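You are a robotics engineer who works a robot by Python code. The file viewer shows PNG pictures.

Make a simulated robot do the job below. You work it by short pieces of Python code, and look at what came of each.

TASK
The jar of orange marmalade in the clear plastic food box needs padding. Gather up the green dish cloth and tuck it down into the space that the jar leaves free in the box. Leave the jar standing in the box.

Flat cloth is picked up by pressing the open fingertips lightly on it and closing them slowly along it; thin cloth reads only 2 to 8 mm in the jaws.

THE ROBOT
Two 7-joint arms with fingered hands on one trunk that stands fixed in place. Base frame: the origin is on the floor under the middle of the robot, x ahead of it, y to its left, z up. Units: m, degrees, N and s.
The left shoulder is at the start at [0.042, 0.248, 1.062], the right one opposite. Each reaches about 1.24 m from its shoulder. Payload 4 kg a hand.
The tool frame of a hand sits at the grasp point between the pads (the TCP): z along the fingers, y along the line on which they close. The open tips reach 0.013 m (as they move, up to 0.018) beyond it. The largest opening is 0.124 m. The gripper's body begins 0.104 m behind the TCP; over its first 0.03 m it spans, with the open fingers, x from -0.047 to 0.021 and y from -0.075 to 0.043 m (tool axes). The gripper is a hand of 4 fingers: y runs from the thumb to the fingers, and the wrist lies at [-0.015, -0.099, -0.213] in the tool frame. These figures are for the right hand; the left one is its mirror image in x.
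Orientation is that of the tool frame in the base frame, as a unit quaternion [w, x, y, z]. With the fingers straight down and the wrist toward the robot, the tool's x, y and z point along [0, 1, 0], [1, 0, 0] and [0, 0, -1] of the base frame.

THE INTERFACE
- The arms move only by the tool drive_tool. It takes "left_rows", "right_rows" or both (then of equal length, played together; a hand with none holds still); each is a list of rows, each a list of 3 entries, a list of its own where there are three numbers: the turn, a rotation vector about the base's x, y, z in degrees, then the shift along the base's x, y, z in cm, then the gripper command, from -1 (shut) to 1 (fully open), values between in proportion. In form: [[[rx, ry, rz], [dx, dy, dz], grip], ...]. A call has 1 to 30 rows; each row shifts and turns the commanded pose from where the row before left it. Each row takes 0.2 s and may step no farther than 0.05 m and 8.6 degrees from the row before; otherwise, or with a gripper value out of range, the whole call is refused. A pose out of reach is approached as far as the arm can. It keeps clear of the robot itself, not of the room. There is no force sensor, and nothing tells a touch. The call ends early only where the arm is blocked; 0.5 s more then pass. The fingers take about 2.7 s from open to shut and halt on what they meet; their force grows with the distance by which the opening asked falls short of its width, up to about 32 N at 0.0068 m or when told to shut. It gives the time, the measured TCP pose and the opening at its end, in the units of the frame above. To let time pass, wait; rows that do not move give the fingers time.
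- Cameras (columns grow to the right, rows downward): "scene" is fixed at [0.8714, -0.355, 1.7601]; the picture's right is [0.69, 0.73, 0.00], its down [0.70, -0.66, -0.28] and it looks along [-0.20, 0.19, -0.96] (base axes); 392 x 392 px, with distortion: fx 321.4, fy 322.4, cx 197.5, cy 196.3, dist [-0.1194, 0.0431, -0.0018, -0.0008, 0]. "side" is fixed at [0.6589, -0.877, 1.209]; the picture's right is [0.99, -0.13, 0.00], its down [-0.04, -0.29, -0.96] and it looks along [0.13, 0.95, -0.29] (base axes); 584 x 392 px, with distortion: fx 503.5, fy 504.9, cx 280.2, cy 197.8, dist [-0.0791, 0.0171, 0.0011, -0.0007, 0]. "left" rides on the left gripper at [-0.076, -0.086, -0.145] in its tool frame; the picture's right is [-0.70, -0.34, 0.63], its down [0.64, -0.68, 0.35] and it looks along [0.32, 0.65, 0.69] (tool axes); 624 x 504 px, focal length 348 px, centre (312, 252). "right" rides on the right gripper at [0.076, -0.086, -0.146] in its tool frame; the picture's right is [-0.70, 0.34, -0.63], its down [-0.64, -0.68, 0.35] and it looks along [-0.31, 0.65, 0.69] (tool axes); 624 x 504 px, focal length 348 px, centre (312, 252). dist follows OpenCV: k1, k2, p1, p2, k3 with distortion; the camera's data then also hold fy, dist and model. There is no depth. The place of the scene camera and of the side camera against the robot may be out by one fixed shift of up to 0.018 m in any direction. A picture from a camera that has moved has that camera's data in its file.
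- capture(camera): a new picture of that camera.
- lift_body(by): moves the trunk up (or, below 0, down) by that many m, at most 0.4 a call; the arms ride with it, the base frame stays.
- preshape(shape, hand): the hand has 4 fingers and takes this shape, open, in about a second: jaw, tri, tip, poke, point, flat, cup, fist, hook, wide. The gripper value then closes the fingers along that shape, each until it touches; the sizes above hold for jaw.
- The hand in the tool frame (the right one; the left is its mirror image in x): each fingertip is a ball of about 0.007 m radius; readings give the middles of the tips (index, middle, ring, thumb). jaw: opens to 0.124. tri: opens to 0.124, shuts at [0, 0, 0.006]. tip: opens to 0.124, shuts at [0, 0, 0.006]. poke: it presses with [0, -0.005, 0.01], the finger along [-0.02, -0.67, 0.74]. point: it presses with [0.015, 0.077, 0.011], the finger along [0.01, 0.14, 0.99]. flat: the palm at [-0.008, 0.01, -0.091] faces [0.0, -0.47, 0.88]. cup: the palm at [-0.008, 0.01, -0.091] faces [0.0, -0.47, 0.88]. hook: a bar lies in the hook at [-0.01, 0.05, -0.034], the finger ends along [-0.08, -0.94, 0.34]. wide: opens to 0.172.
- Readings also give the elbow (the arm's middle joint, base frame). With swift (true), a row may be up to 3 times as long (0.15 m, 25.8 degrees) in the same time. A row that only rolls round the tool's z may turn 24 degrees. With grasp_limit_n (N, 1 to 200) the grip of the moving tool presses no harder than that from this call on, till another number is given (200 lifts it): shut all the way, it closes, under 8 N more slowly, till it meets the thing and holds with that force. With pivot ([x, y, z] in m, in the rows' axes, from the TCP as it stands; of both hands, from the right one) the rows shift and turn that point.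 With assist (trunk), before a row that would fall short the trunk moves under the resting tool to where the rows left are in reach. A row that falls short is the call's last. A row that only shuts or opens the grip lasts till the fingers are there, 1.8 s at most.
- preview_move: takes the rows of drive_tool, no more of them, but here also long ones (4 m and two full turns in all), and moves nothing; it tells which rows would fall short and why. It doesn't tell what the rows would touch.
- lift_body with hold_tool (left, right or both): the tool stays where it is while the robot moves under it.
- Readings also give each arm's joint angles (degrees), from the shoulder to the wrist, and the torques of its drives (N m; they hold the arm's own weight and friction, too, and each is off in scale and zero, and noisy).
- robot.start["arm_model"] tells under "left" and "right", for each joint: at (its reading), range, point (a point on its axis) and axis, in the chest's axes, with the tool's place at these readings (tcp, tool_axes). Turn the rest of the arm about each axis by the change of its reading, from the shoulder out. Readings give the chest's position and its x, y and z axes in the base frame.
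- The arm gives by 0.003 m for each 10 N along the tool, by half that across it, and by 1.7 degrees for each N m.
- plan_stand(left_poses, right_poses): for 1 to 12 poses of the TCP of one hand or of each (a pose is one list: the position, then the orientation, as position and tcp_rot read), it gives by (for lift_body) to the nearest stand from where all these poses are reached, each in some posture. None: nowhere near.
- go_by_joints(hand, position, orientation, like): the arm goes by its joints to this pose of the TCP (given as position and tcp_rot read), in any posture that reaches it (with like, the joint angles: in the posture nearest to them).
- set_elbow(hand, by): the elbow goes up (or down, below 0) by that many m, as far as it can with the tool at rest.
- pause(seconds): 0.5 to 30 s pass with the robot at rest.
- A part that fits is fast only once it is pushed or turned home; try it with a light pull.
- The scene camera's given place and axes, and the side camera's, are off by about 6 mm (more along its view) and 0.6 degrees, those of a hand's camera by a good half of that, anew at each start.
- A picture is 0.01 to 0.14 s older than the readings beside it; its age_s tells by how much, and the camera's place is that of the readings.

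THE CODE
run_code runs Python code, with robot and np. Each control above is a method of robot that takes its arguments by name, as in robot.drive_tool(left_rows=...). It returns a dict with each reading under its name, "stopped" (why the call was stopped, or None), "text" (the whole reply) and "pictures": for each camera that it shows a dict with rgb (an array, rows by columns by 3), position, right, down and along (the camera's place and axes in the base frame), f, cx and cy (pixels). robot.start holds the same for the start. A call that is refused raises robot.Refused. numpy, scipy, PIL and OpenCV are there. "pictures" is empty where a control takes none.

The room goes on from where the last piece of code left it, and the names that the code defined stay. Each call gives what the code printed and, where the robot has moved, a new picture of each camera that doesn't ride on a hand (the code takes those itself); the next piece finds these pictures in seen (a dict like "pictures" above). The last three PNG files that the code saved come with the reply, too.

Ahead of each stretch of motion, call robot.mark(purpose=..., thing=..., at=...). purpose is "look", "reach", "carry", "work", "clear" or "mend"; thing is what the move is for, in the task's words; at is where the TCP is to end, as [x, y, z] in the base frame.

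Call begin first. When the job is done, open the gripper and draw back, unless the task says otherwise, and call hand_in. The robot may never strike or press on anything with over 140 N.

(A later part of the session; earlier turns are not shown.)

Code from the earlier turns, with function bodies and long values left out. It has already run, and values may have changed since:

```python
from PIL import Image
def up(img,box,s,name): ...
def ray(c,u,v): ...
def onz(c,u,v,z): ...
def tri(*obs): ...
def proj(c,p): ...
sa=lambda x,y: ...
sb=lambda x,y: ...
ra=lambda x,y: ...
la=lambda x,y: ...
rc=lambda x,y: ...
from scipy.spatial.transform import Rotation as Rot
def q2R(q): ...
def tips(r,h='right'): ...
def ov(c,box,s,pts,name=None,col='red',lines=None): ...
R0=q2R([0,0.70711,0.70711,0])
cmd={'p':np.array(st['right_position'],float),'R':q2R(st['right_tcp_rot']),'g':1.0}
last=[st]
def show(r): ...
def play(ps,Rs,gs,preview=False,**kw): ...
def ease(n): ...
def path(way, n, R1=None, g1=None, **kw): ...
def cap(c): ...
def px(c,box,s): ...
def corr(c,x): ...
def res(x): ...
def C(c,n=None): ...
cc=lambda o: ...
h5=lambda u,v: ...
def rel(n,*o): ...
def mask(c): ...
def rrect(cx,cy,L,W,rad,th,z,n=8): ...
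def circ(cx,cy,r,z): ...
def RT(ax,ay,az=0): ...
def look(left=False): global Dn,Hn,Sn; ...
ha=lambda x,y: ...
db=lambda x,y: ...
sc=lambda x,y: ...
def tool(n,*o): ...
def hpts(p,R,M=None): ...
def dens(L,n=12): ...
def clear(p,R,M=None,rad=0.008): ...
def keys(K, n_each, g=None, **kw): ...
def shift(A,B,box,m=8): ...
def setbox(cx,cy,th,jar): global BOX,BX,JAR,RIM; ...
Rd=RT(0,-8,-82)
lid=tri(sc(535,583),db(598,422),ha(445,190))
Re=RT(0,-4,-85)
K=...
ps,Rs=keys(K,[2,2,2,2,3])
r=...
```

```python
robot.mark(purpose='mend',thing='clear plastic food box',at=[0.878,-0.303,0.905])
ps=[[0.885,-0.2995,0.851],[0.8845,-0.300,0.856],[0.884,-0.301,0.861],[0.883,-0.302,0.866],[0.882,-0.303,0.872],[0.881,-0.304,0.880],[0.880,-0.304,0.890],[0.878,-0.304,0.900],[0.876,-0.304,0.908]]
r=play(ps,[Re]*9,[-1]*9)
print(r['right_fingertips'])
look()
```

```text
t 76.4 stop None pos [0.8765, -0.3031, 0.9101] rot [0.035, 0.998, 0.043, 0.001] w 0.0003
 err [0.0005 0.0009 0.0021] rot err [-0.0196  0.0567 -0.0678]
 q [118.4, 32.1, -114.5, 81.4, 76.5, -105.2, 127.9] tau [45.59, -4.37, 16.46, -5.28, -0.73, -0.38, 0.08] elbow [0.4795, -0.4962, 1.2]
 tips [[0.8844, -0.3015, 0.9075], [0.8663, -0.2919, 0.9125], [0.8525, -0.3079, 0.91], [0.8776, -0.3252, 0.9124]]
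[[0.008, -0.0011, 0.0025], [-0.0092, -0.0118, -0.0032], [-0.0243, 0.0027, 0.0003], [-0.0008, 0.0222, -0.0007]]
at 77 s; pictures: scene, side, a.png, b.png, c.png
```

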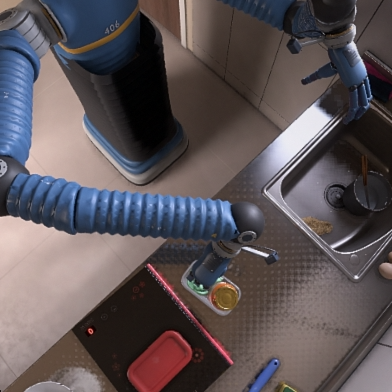

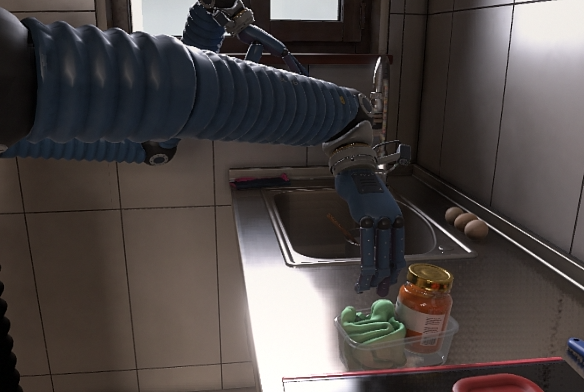

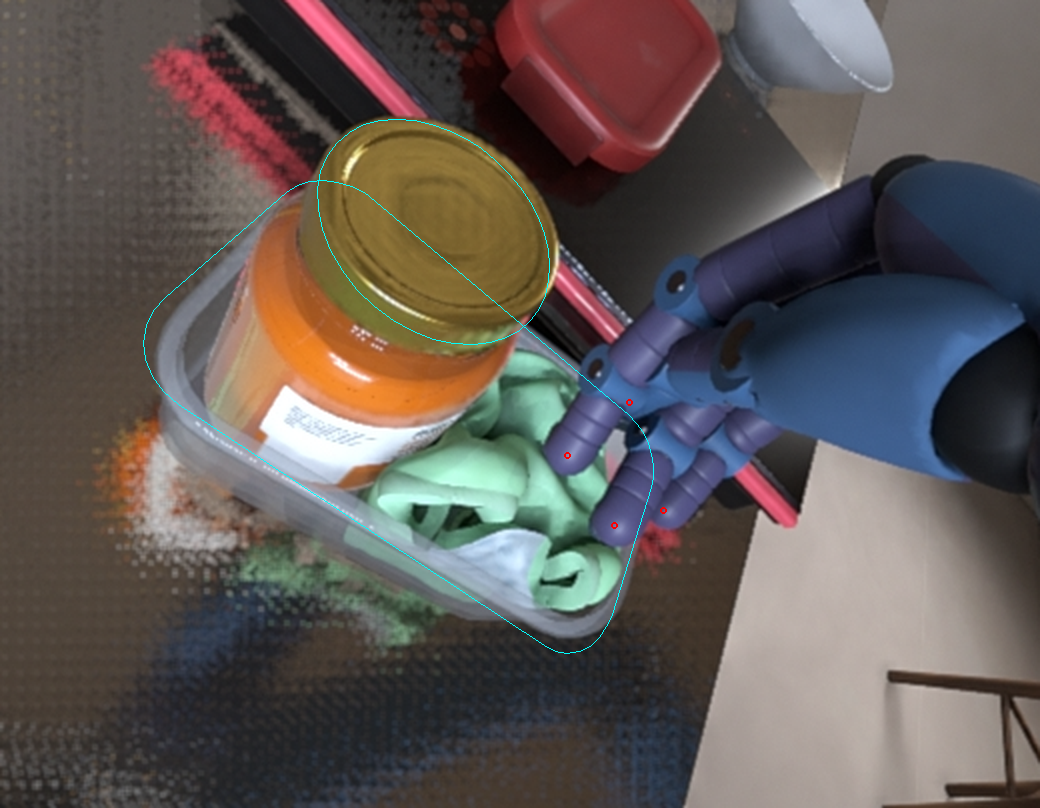

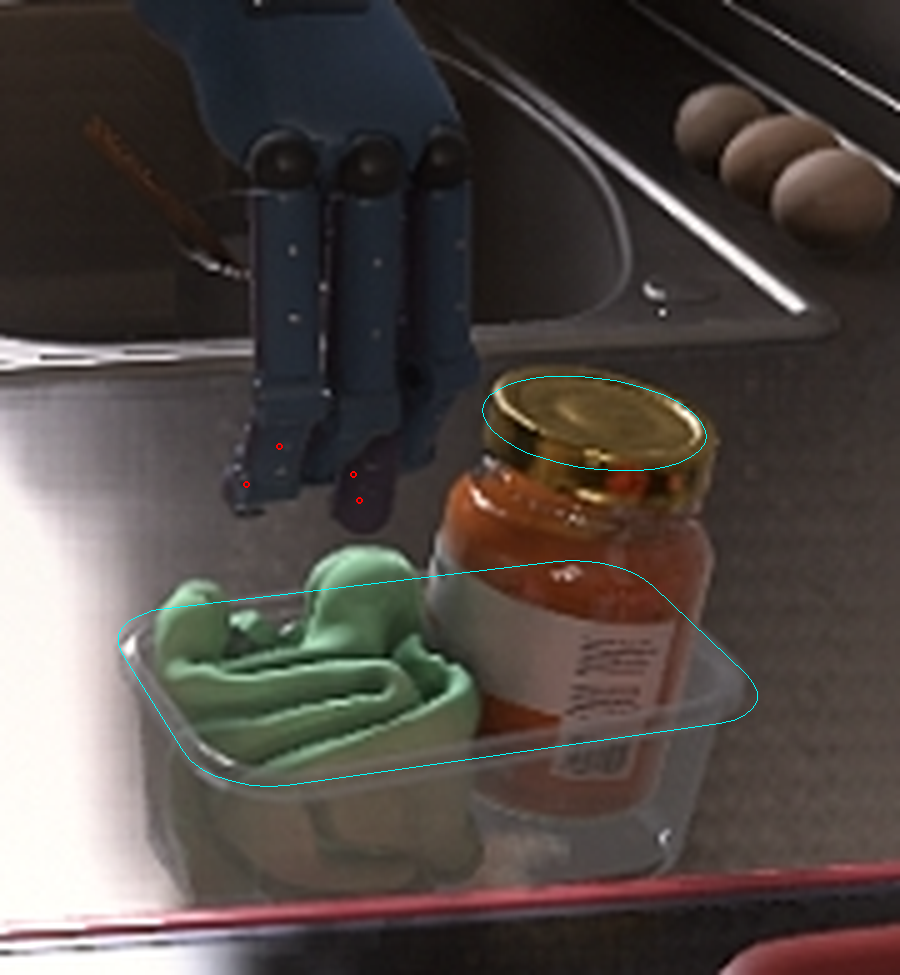

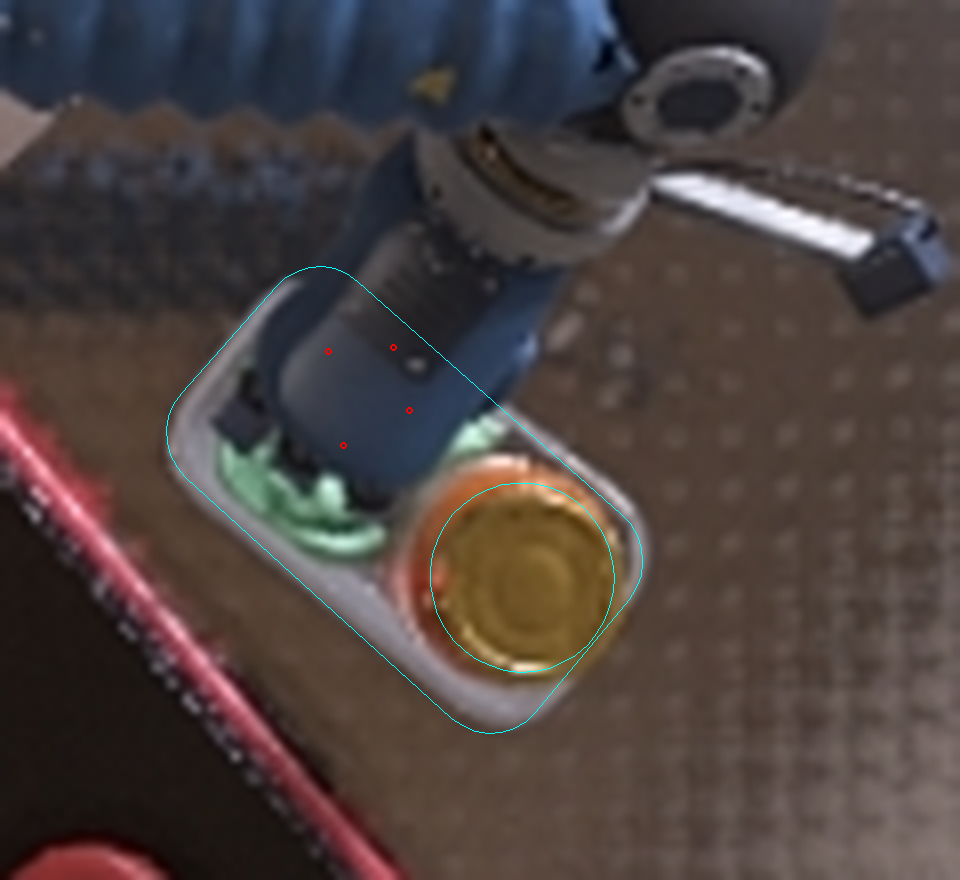

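```python
lid=tri(sc(535,583),db(598,422),ha(447,225));print('lid',lid)
Dbefore=Dn
Rf=RT(0,-3,-60)
K=[((0.880,-0.306,0.945),RT(0,-4,-80)),((0.905,-0.309,0.966),RT(0,-3,-70)),((0.940,-0.311,0.962),Rf),((0.946,-0.312,0.947),Rf)]
ps,Rs=keys(K,[2,2,2,2])
gs=[-0.85,-0.7,-0.6,-0.6,-0.6,-0.65,-0.7,-0.7]
print([tuple(map(float,clear(p,R))) for p,R in zip(ps,Rs)])
r=play(ps,Rs,gs,preview=True)
if 'every row' in r['text']:
    robot.mark(purpose='mend',thing='jar of orange marmalade',at=[0.946,-0.312,0.932])
    r=play(ps,Rs,gs)
    print(r['right_fingertips'],r['right_width'])
    look()
```

```text
lid (array([ 0.948 , -0.3122,  0.9248]), [0.0022, 0.0009, 0.0018])
[(0.0238, 0.0563), (0.0319, 0.0742), (0.0332, 0.085), (0.0383, 0.0957), (0.035, 0.0945), (0.033, 0.0934), (0.0255, 0.0867), (0.018, 0.079)]
every row is in reach
right fingertips at the last pose, as now bent (base frame): [[0.952, -0.307, 0.945], [0.93, -0.306, 0.951], [0.924, -0.326, 0.949], [0.956, -0.33, 0.95]]
t 80.8 stop None pos [0.9445, -0.3113, 0.9486] rot [0.026, 0.966, 0.258, 0.007] w 0.0003
 err [-0.0015  0.0007  0.0016] rot err [-0.0707 -0.0479 -0.0927]
 q [119.3, 32.1, -113.3, 75.8, 70.1, -90.2, 101.5] tau [47.6, -4.44, 16.87, -5.58, -0.97, -0.06, 0.12] elbow [0.4762, -0.4978, 1.2105]
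 tips [[0.9554, -0.3138, 0.9459], [0.9352, -0.3166, 0.9523], [0.9304, -0.3388, 0.9491], [0.9527, -0.3238, 0.9453]]
[[0.0082, 0.0075, 0.0031], [-0.0107, 0.0002, -0.0037], [-0.0259, 0.0168, 0.0004], [0.0009, 0.0147, 0.0041]] 0.0003
at 81 s; pictures: scene, side, a.png, b.png, c.png
```

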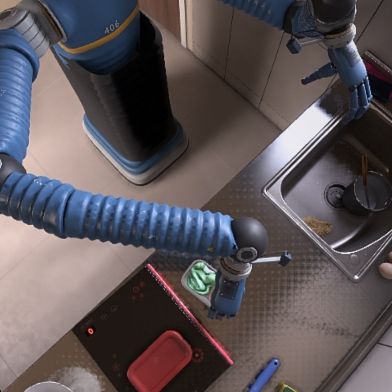

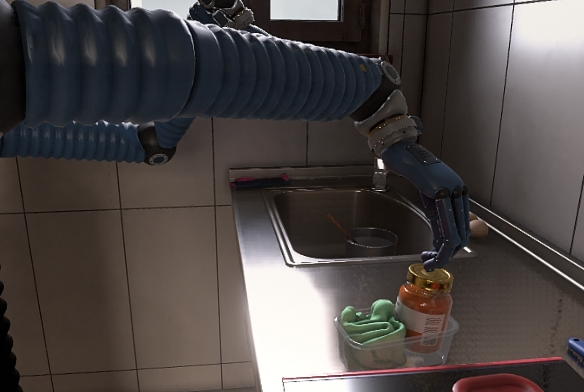

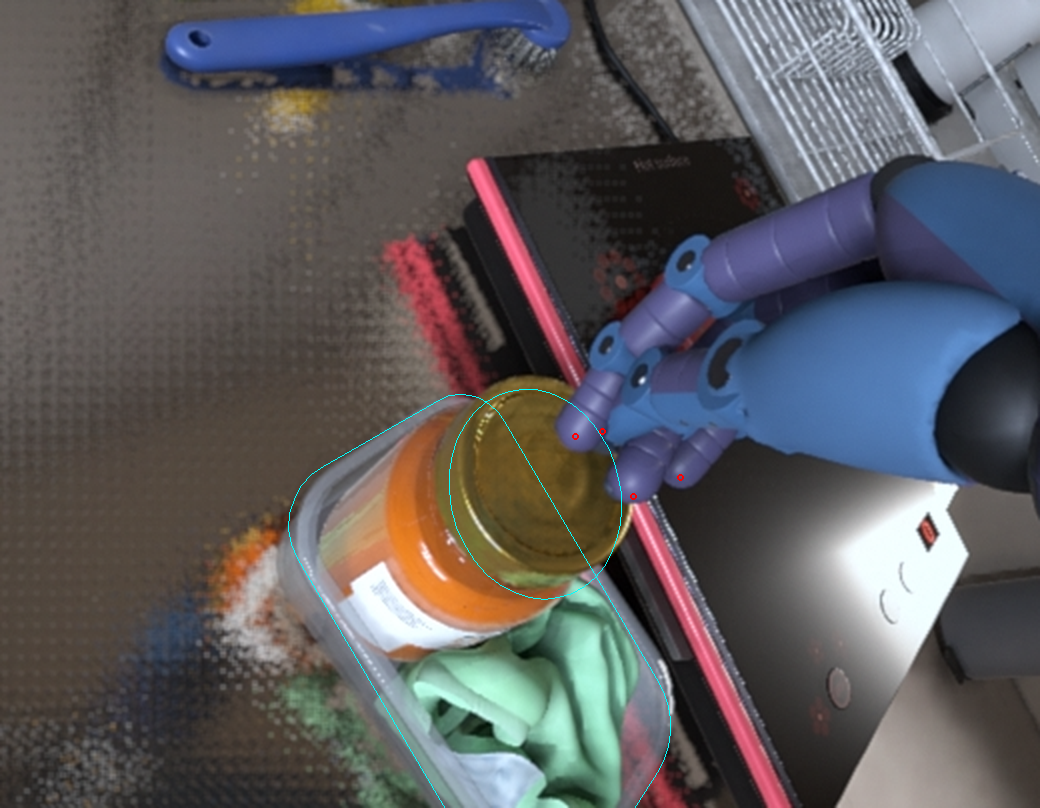

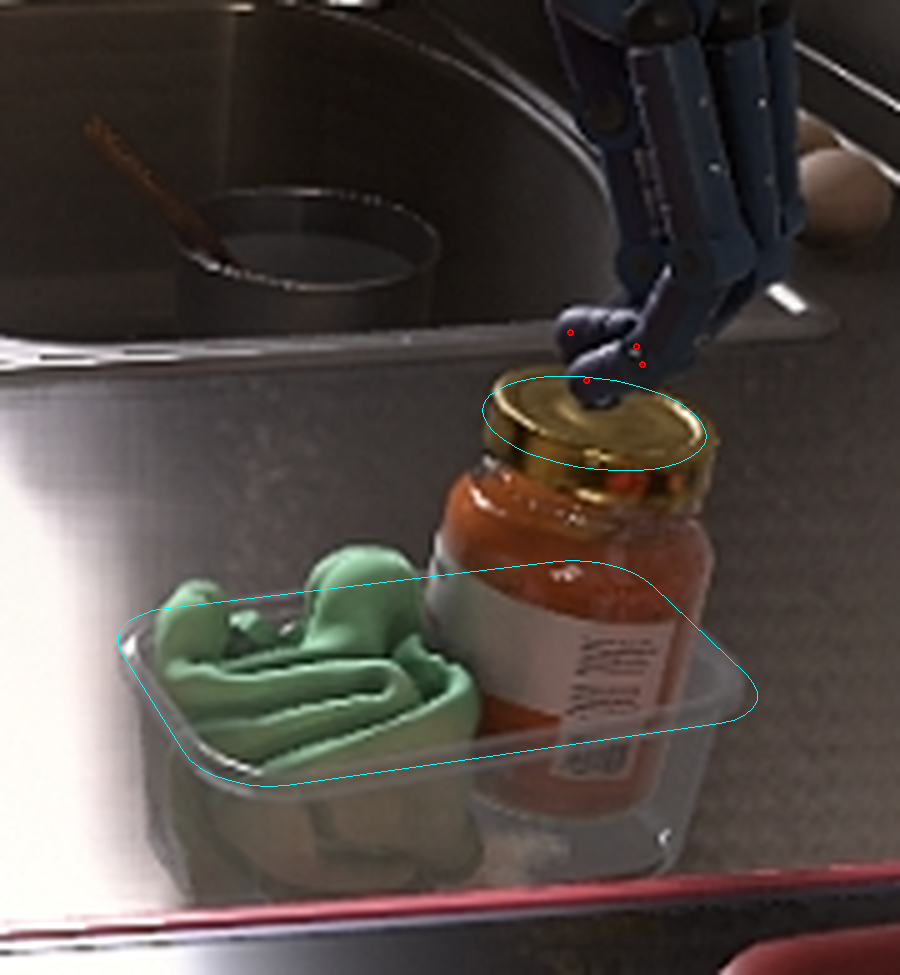

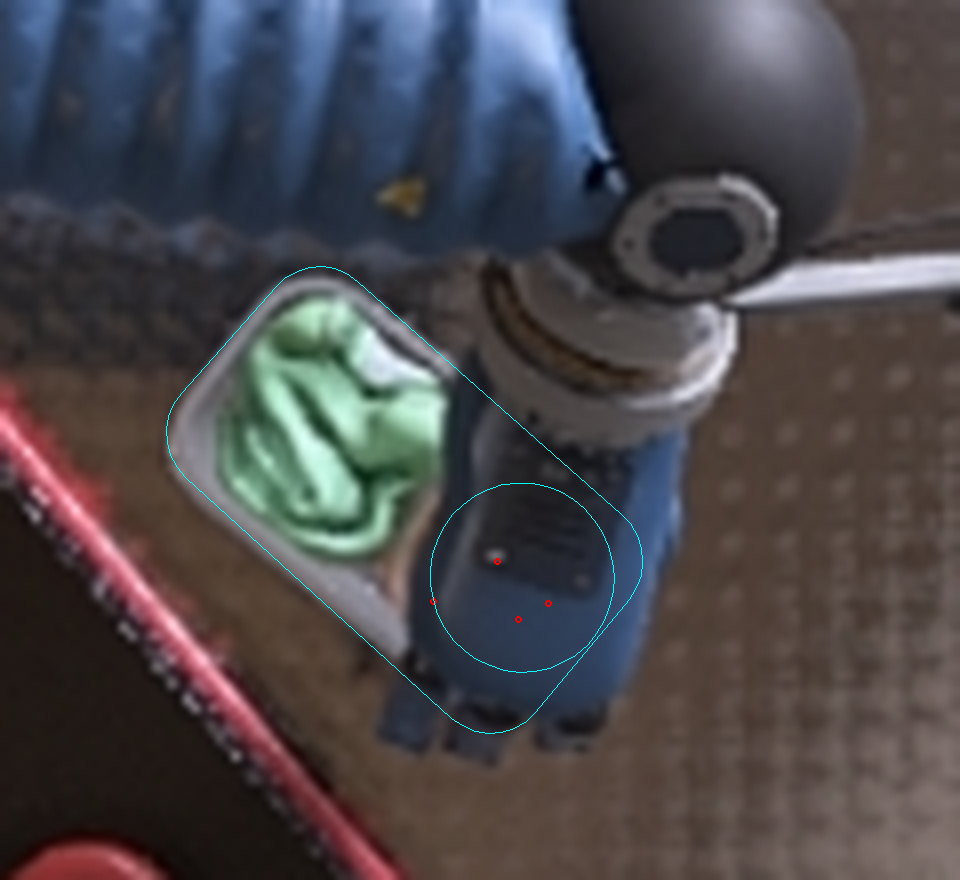

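```python
ps=[[0.940,-0.309,0.942],[0.936,-0.306,0.937],[0.935,-0.306,0.932],[0.935,-0.306,0.928],[0.935,-0.306,0.926]]
r=play(ps,[Rf]*5,[-0.7]*5)
look();print('barcode',shift(Dbefore,Dn,(420,316,446,346),12),'box',shift(Dbefore,Dn,(334,314,350,346),8))
```

```text
t 84.5 stop None pos [0.934, -0.306, 0.9389] rot [0.029, 0.966, 0.257, 0.012] w 0.0003
 err [-0.001   0.      0.0129] rot err [-0.2536 -0.6929 -0.1912]
 q [118.9, 32.7, -113.7, 78.3, 69.3, -90.2, 103.9] tau [28.08, -7.84, 8.18, 0.47, 2.76, 0.49, -0.28] elbow [0.4722, -0.5014, 1.2058]
 tips [[0.9455, -0.3086, 0.9387], [0.9252, -0.3116, 0.9428], [0.9199, -0.3334, 0.9393], [0.942, -0.3174, 0.9363]]
barcode (-0.40000000000000036, 0.0, 0.96) box (0.0, 0.0, 1.0)
at 85 s; pictures: scene, side, a.png, b.png, c.png
```

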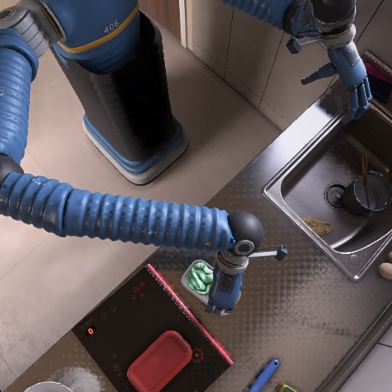

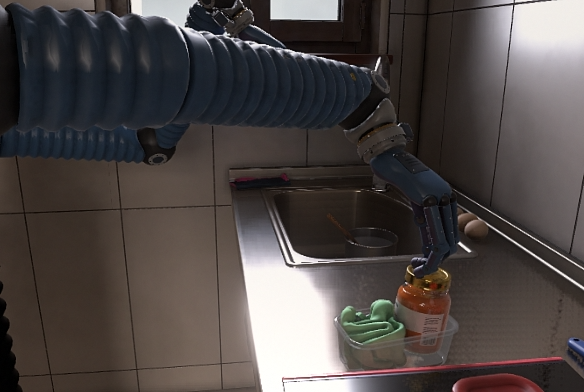

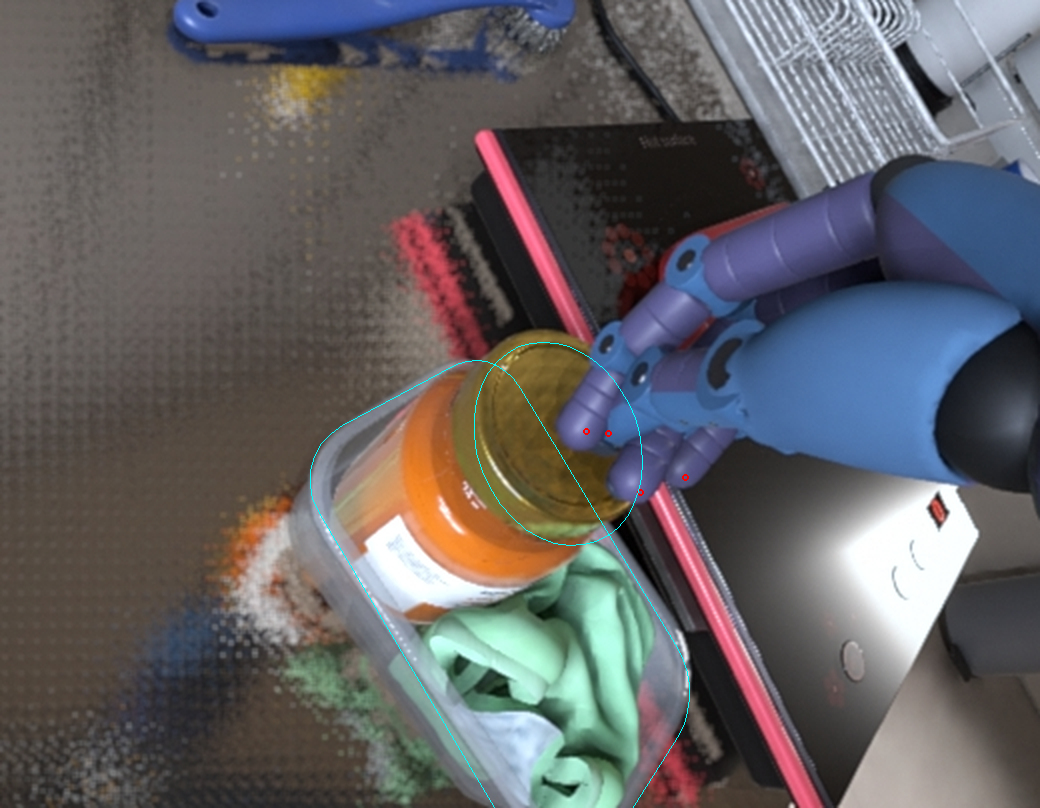

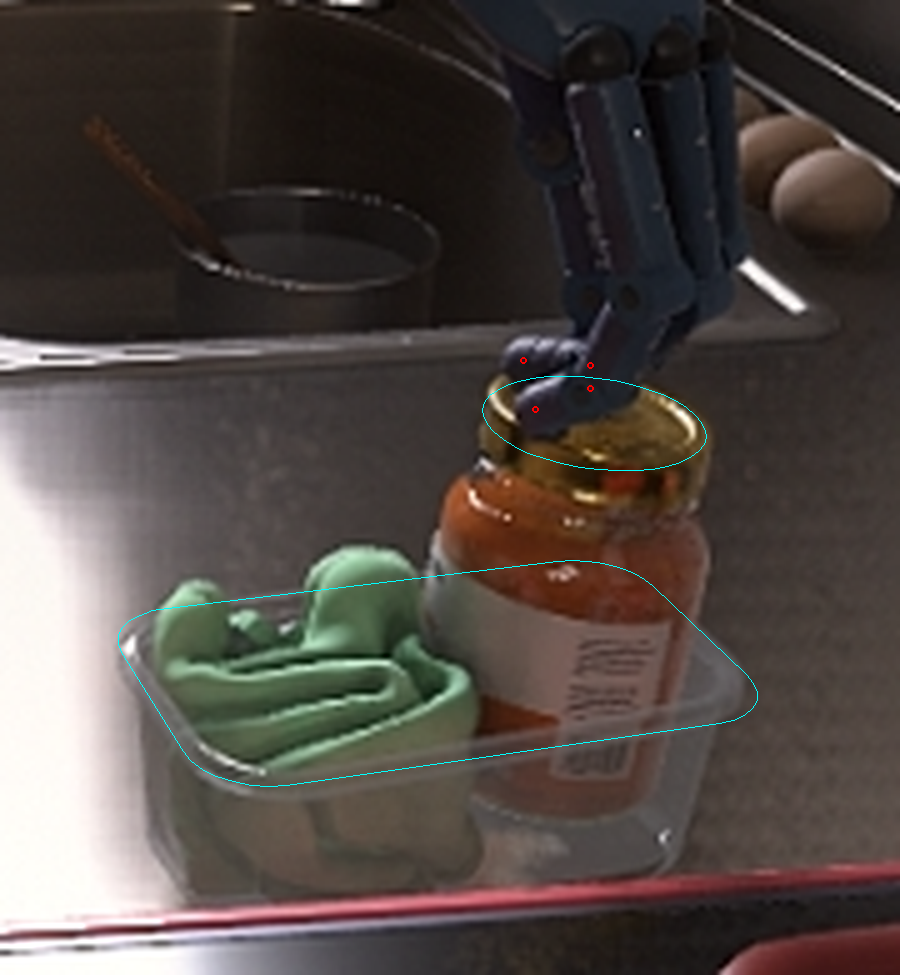

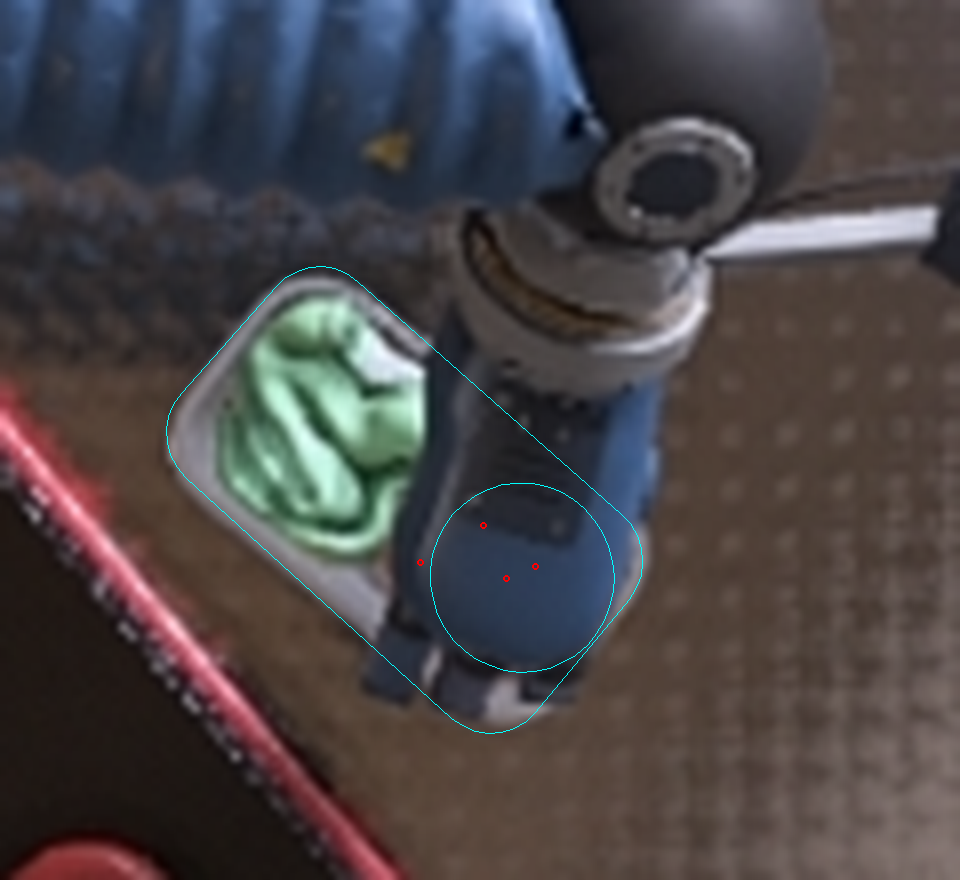

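```python
goal=np.array([0.66,-0.37,1.07])
robot.mark(purpose='clear',thing='green dish cloth',at=goal.tolist())
ps=[np.array([0.935,-0.306,z]) for z in (0.934,0.944,0.960)]
Rs=[Rf]*3
c0=ps[-1];c1=np.array([0.92,-0.31,1.07])
s=np.array([0.06,0.14,0.23,0.33,0.43,0.53,0.63,0.72,0.80,0.87,0.93,0.975,1.0])
dv=(R0*Rf.inv()).as_rotvec()
for t in s:
    ps.append((1-t)**2*c0+2*t*(1-t)*c1+t*t*goal);Rs.append(Rot.from_rotvec(dv*t)*Rf)
gs=[-0.7,-0.7,-0.7]+list(np.linspace(-0.57,1,13))
print(np.linalg.norm(np.diff(np.array(ps),axis=0),axis=1).max())
r=play(ps,Rs,gs,preview=True)
if 'every row' in r['text']:
    r=play(ps,Rs,gs)
    print(r['right_fingertips'])
    look()
    ov(Hn,(180,60,440,300),4,None,'a.png')
    ov(Dn,(320,250,475,385),7,None,'b.png')
    ov(Sn,(170,245,255,325),11,None,'c.png')
```

```text
0.033943458239401716
every row is in reach
right fingertips at the last pose, as now bent (base frame): [[0.665, -0.361, 1.069], [0.66, -0.379, 1.075], [0.676, -0.395, 1.071], [0.67, -0.369, 1.067]]
t 89.5 stop None pos [0.6589, -0.3688, 1.069] rot [0.0, 0.707, 0.707, -0.001] w 0.0801
 err [-0.0011  0.0012 -0.001 ] rot err [-0.081  0.081 -0.   ]
 q [134.7, 68.7, -104.1, 118.5, 82.1, -76.9, 50.6] tau [24.98, -17.33, 17.33, -5.36, -0.66, 0.59, 0.01] elbow [0.226, -0.7203, 1.1837]
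 tips [[0.7059, -0.3605, 1.0639], [0.7055, -0.378, 1.0641], [0.7072, -0.395, 1.0675], [0.6116, -0.3686, 1.0646]]
[[0.0083, 0.047, 0.005], [-0.0092, 0.0466, 0.0048], [-0.0262, 0.0483, 0.0015], [0.0002, -0.0473, 0.0045]]
at 90 s; pictures: scene, side, a.png, b.png, c.png
```

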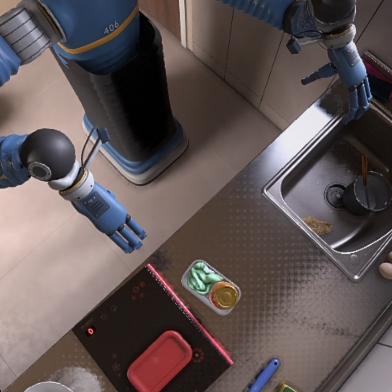

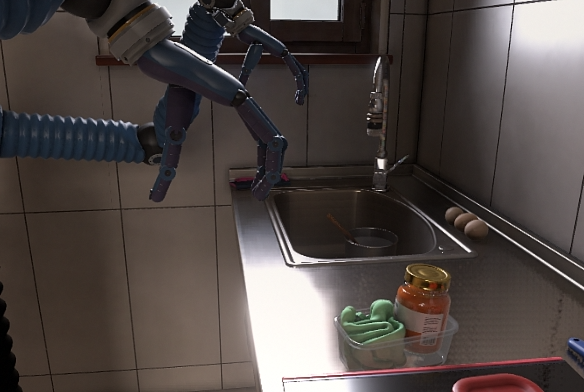

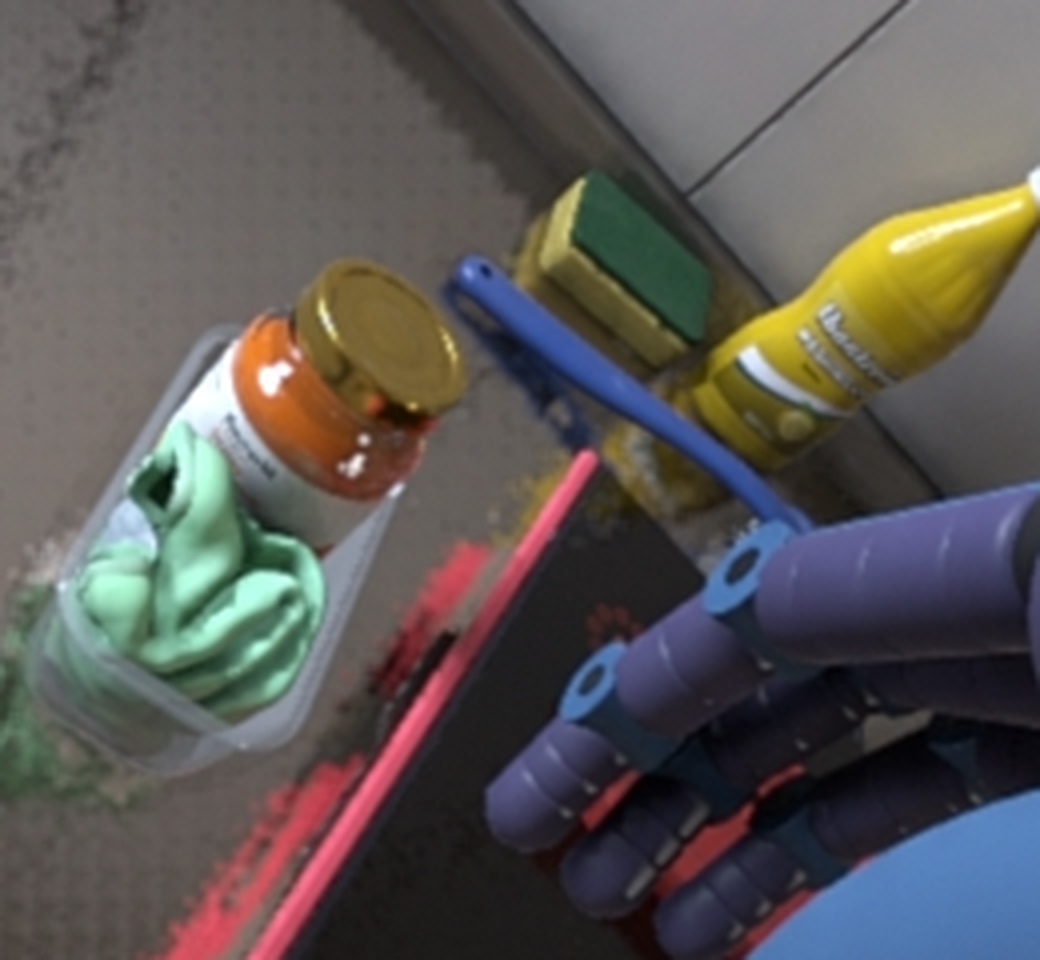

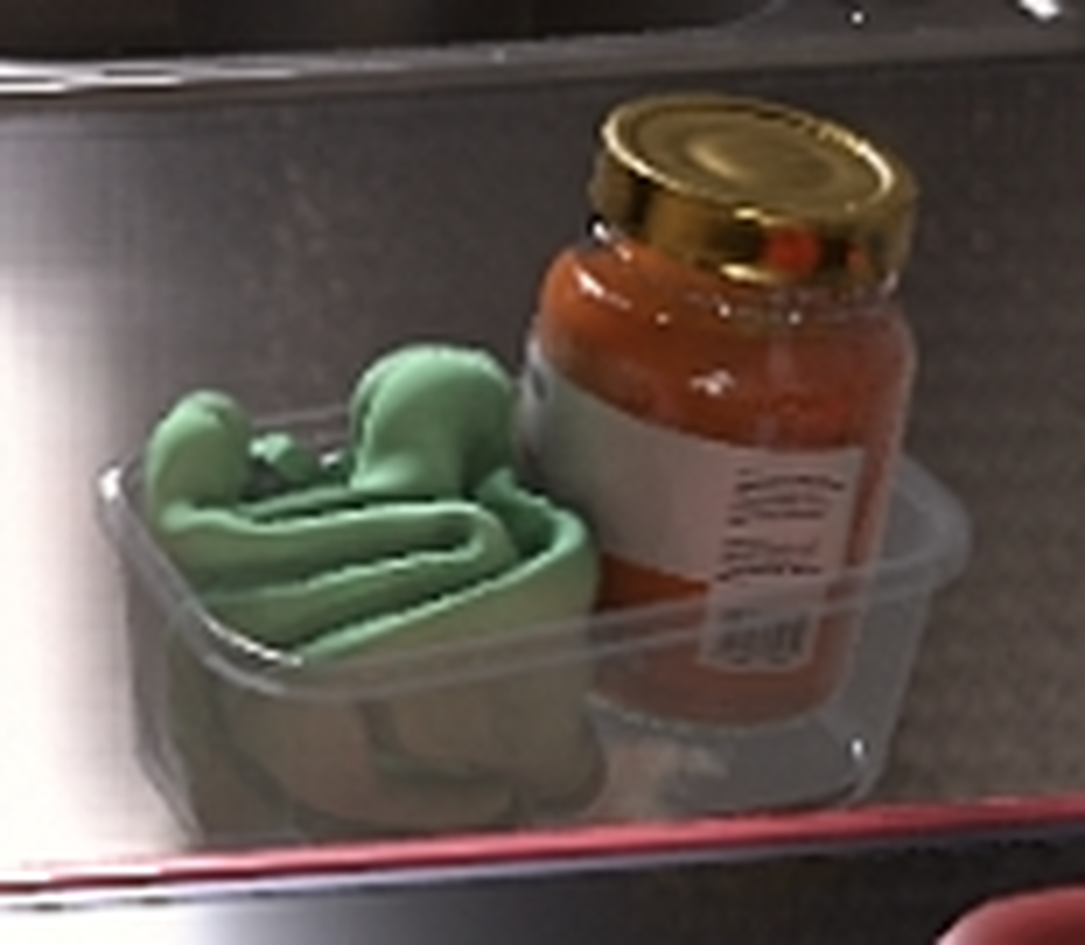

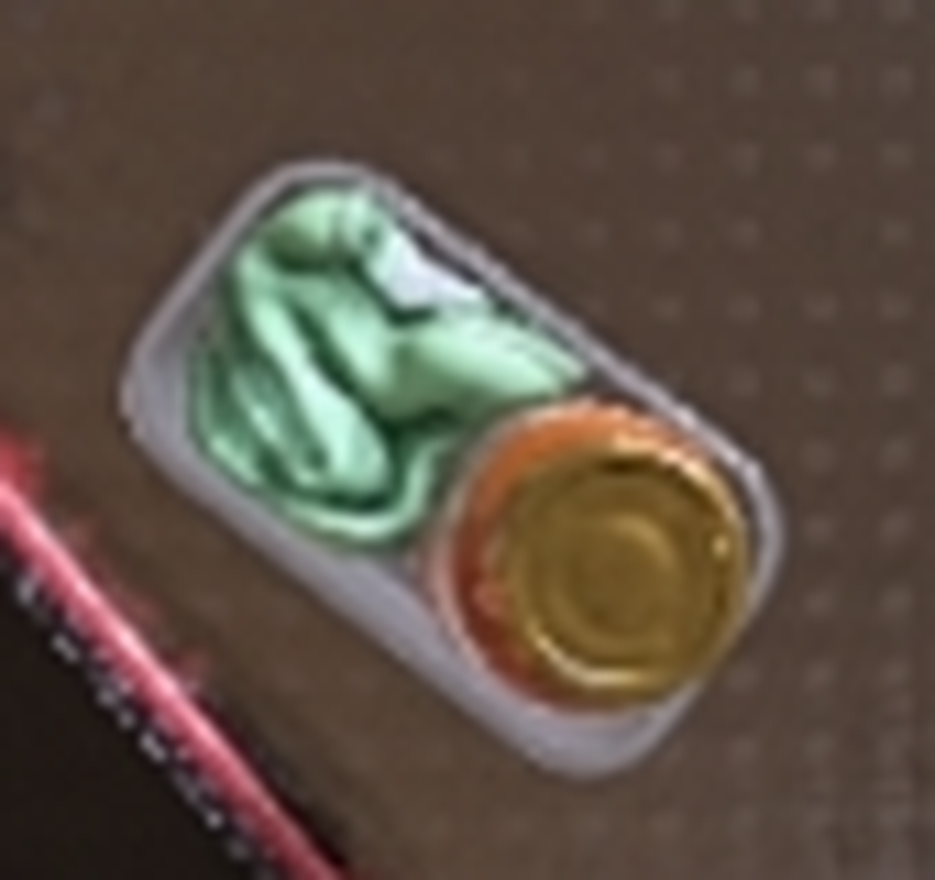

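```python
Dq=Dn
r=robot.pause(seconds=2.0);last[0]=r;print(r['right_width'])
if r['right_width']<0.11:
    r=play([cmd['p'].copy()],[cmd['R']],[1])
look()
print('cloth',shift(Dq,Dn,(340,298,404,345),5),'jar',shift(Dq,Dn,(420,316,446,346),5))
h=px(Hn,(180,60),4);d=px(Dn,(320,250),7);s_=px(Sn,(170,245),11)
print('far lobe',tri(h(205,450),d(440,352),s_(490,355)))
print('near lobe',tri(h(115,560),d(205,398),s_(335,215)))
print('fold',tri(h(275,585),d(470,505),s_(370,460)))
print('lid',tri(h(388,338),d(758,158),s_(625,572)))
ov(Dn,(320,250,475,385),6,None,'b.png');ov(Sn,(170,245,255,325),9,None,'c.png');Image.fromarray(Hn['rgb']).save('a.png')
```

```text
0.1239
cloth (0.0, 0.0, 1.0) jar (0.0, 0.0, 1.0)
far lobe (array([ 0.8926, -0.2937,  0.8808]), [0.0023, 0.0013, 0.0016])
near lobe (array([ 0.8426, -0.2966,  0.8748]), [0.0025, 0.0011, 0.0025])
fold (array([ 0.8869, -0.3343,  0.8679]), [0.0034, 0.0025, 0.0036])
lid (array([ 0.9472, -0.3098,  0.9243]), [0.0013, 0.0012, 0.0012])
at 92 s; pictures: scene, side, b.png, c.png, a.png
```

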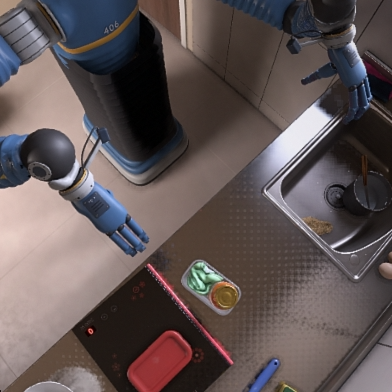

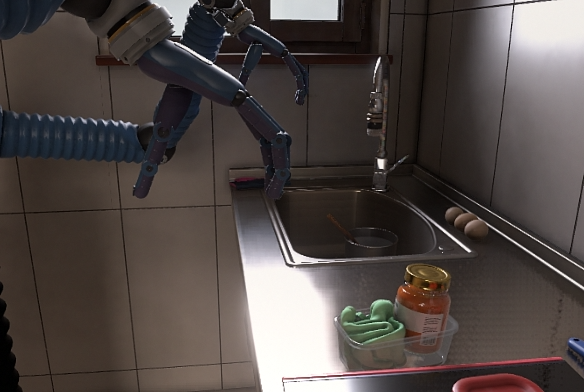

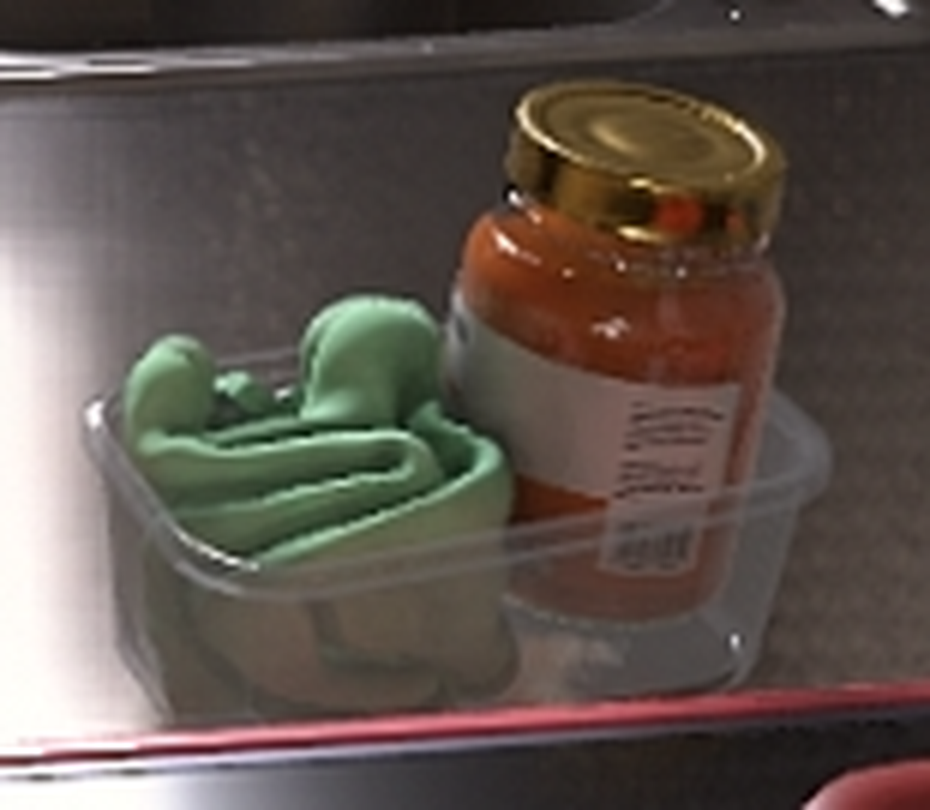

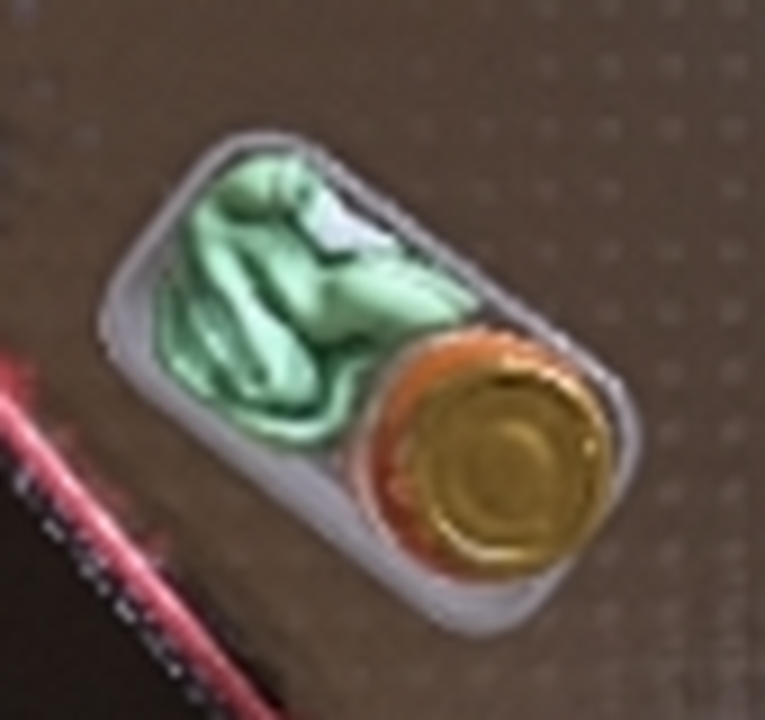

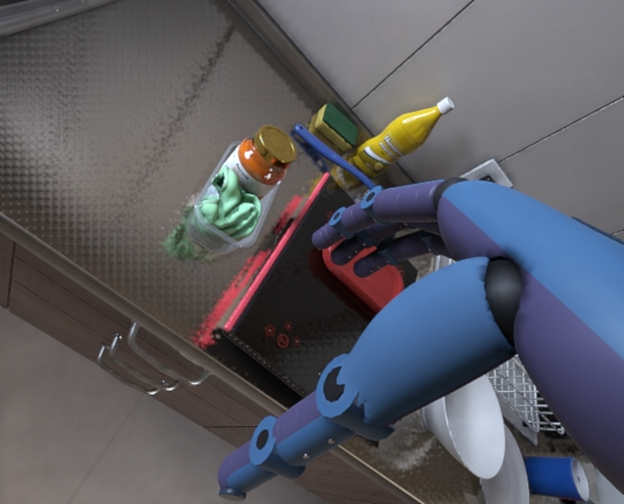

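Request:
hand_in()

```text
Handed in.
```

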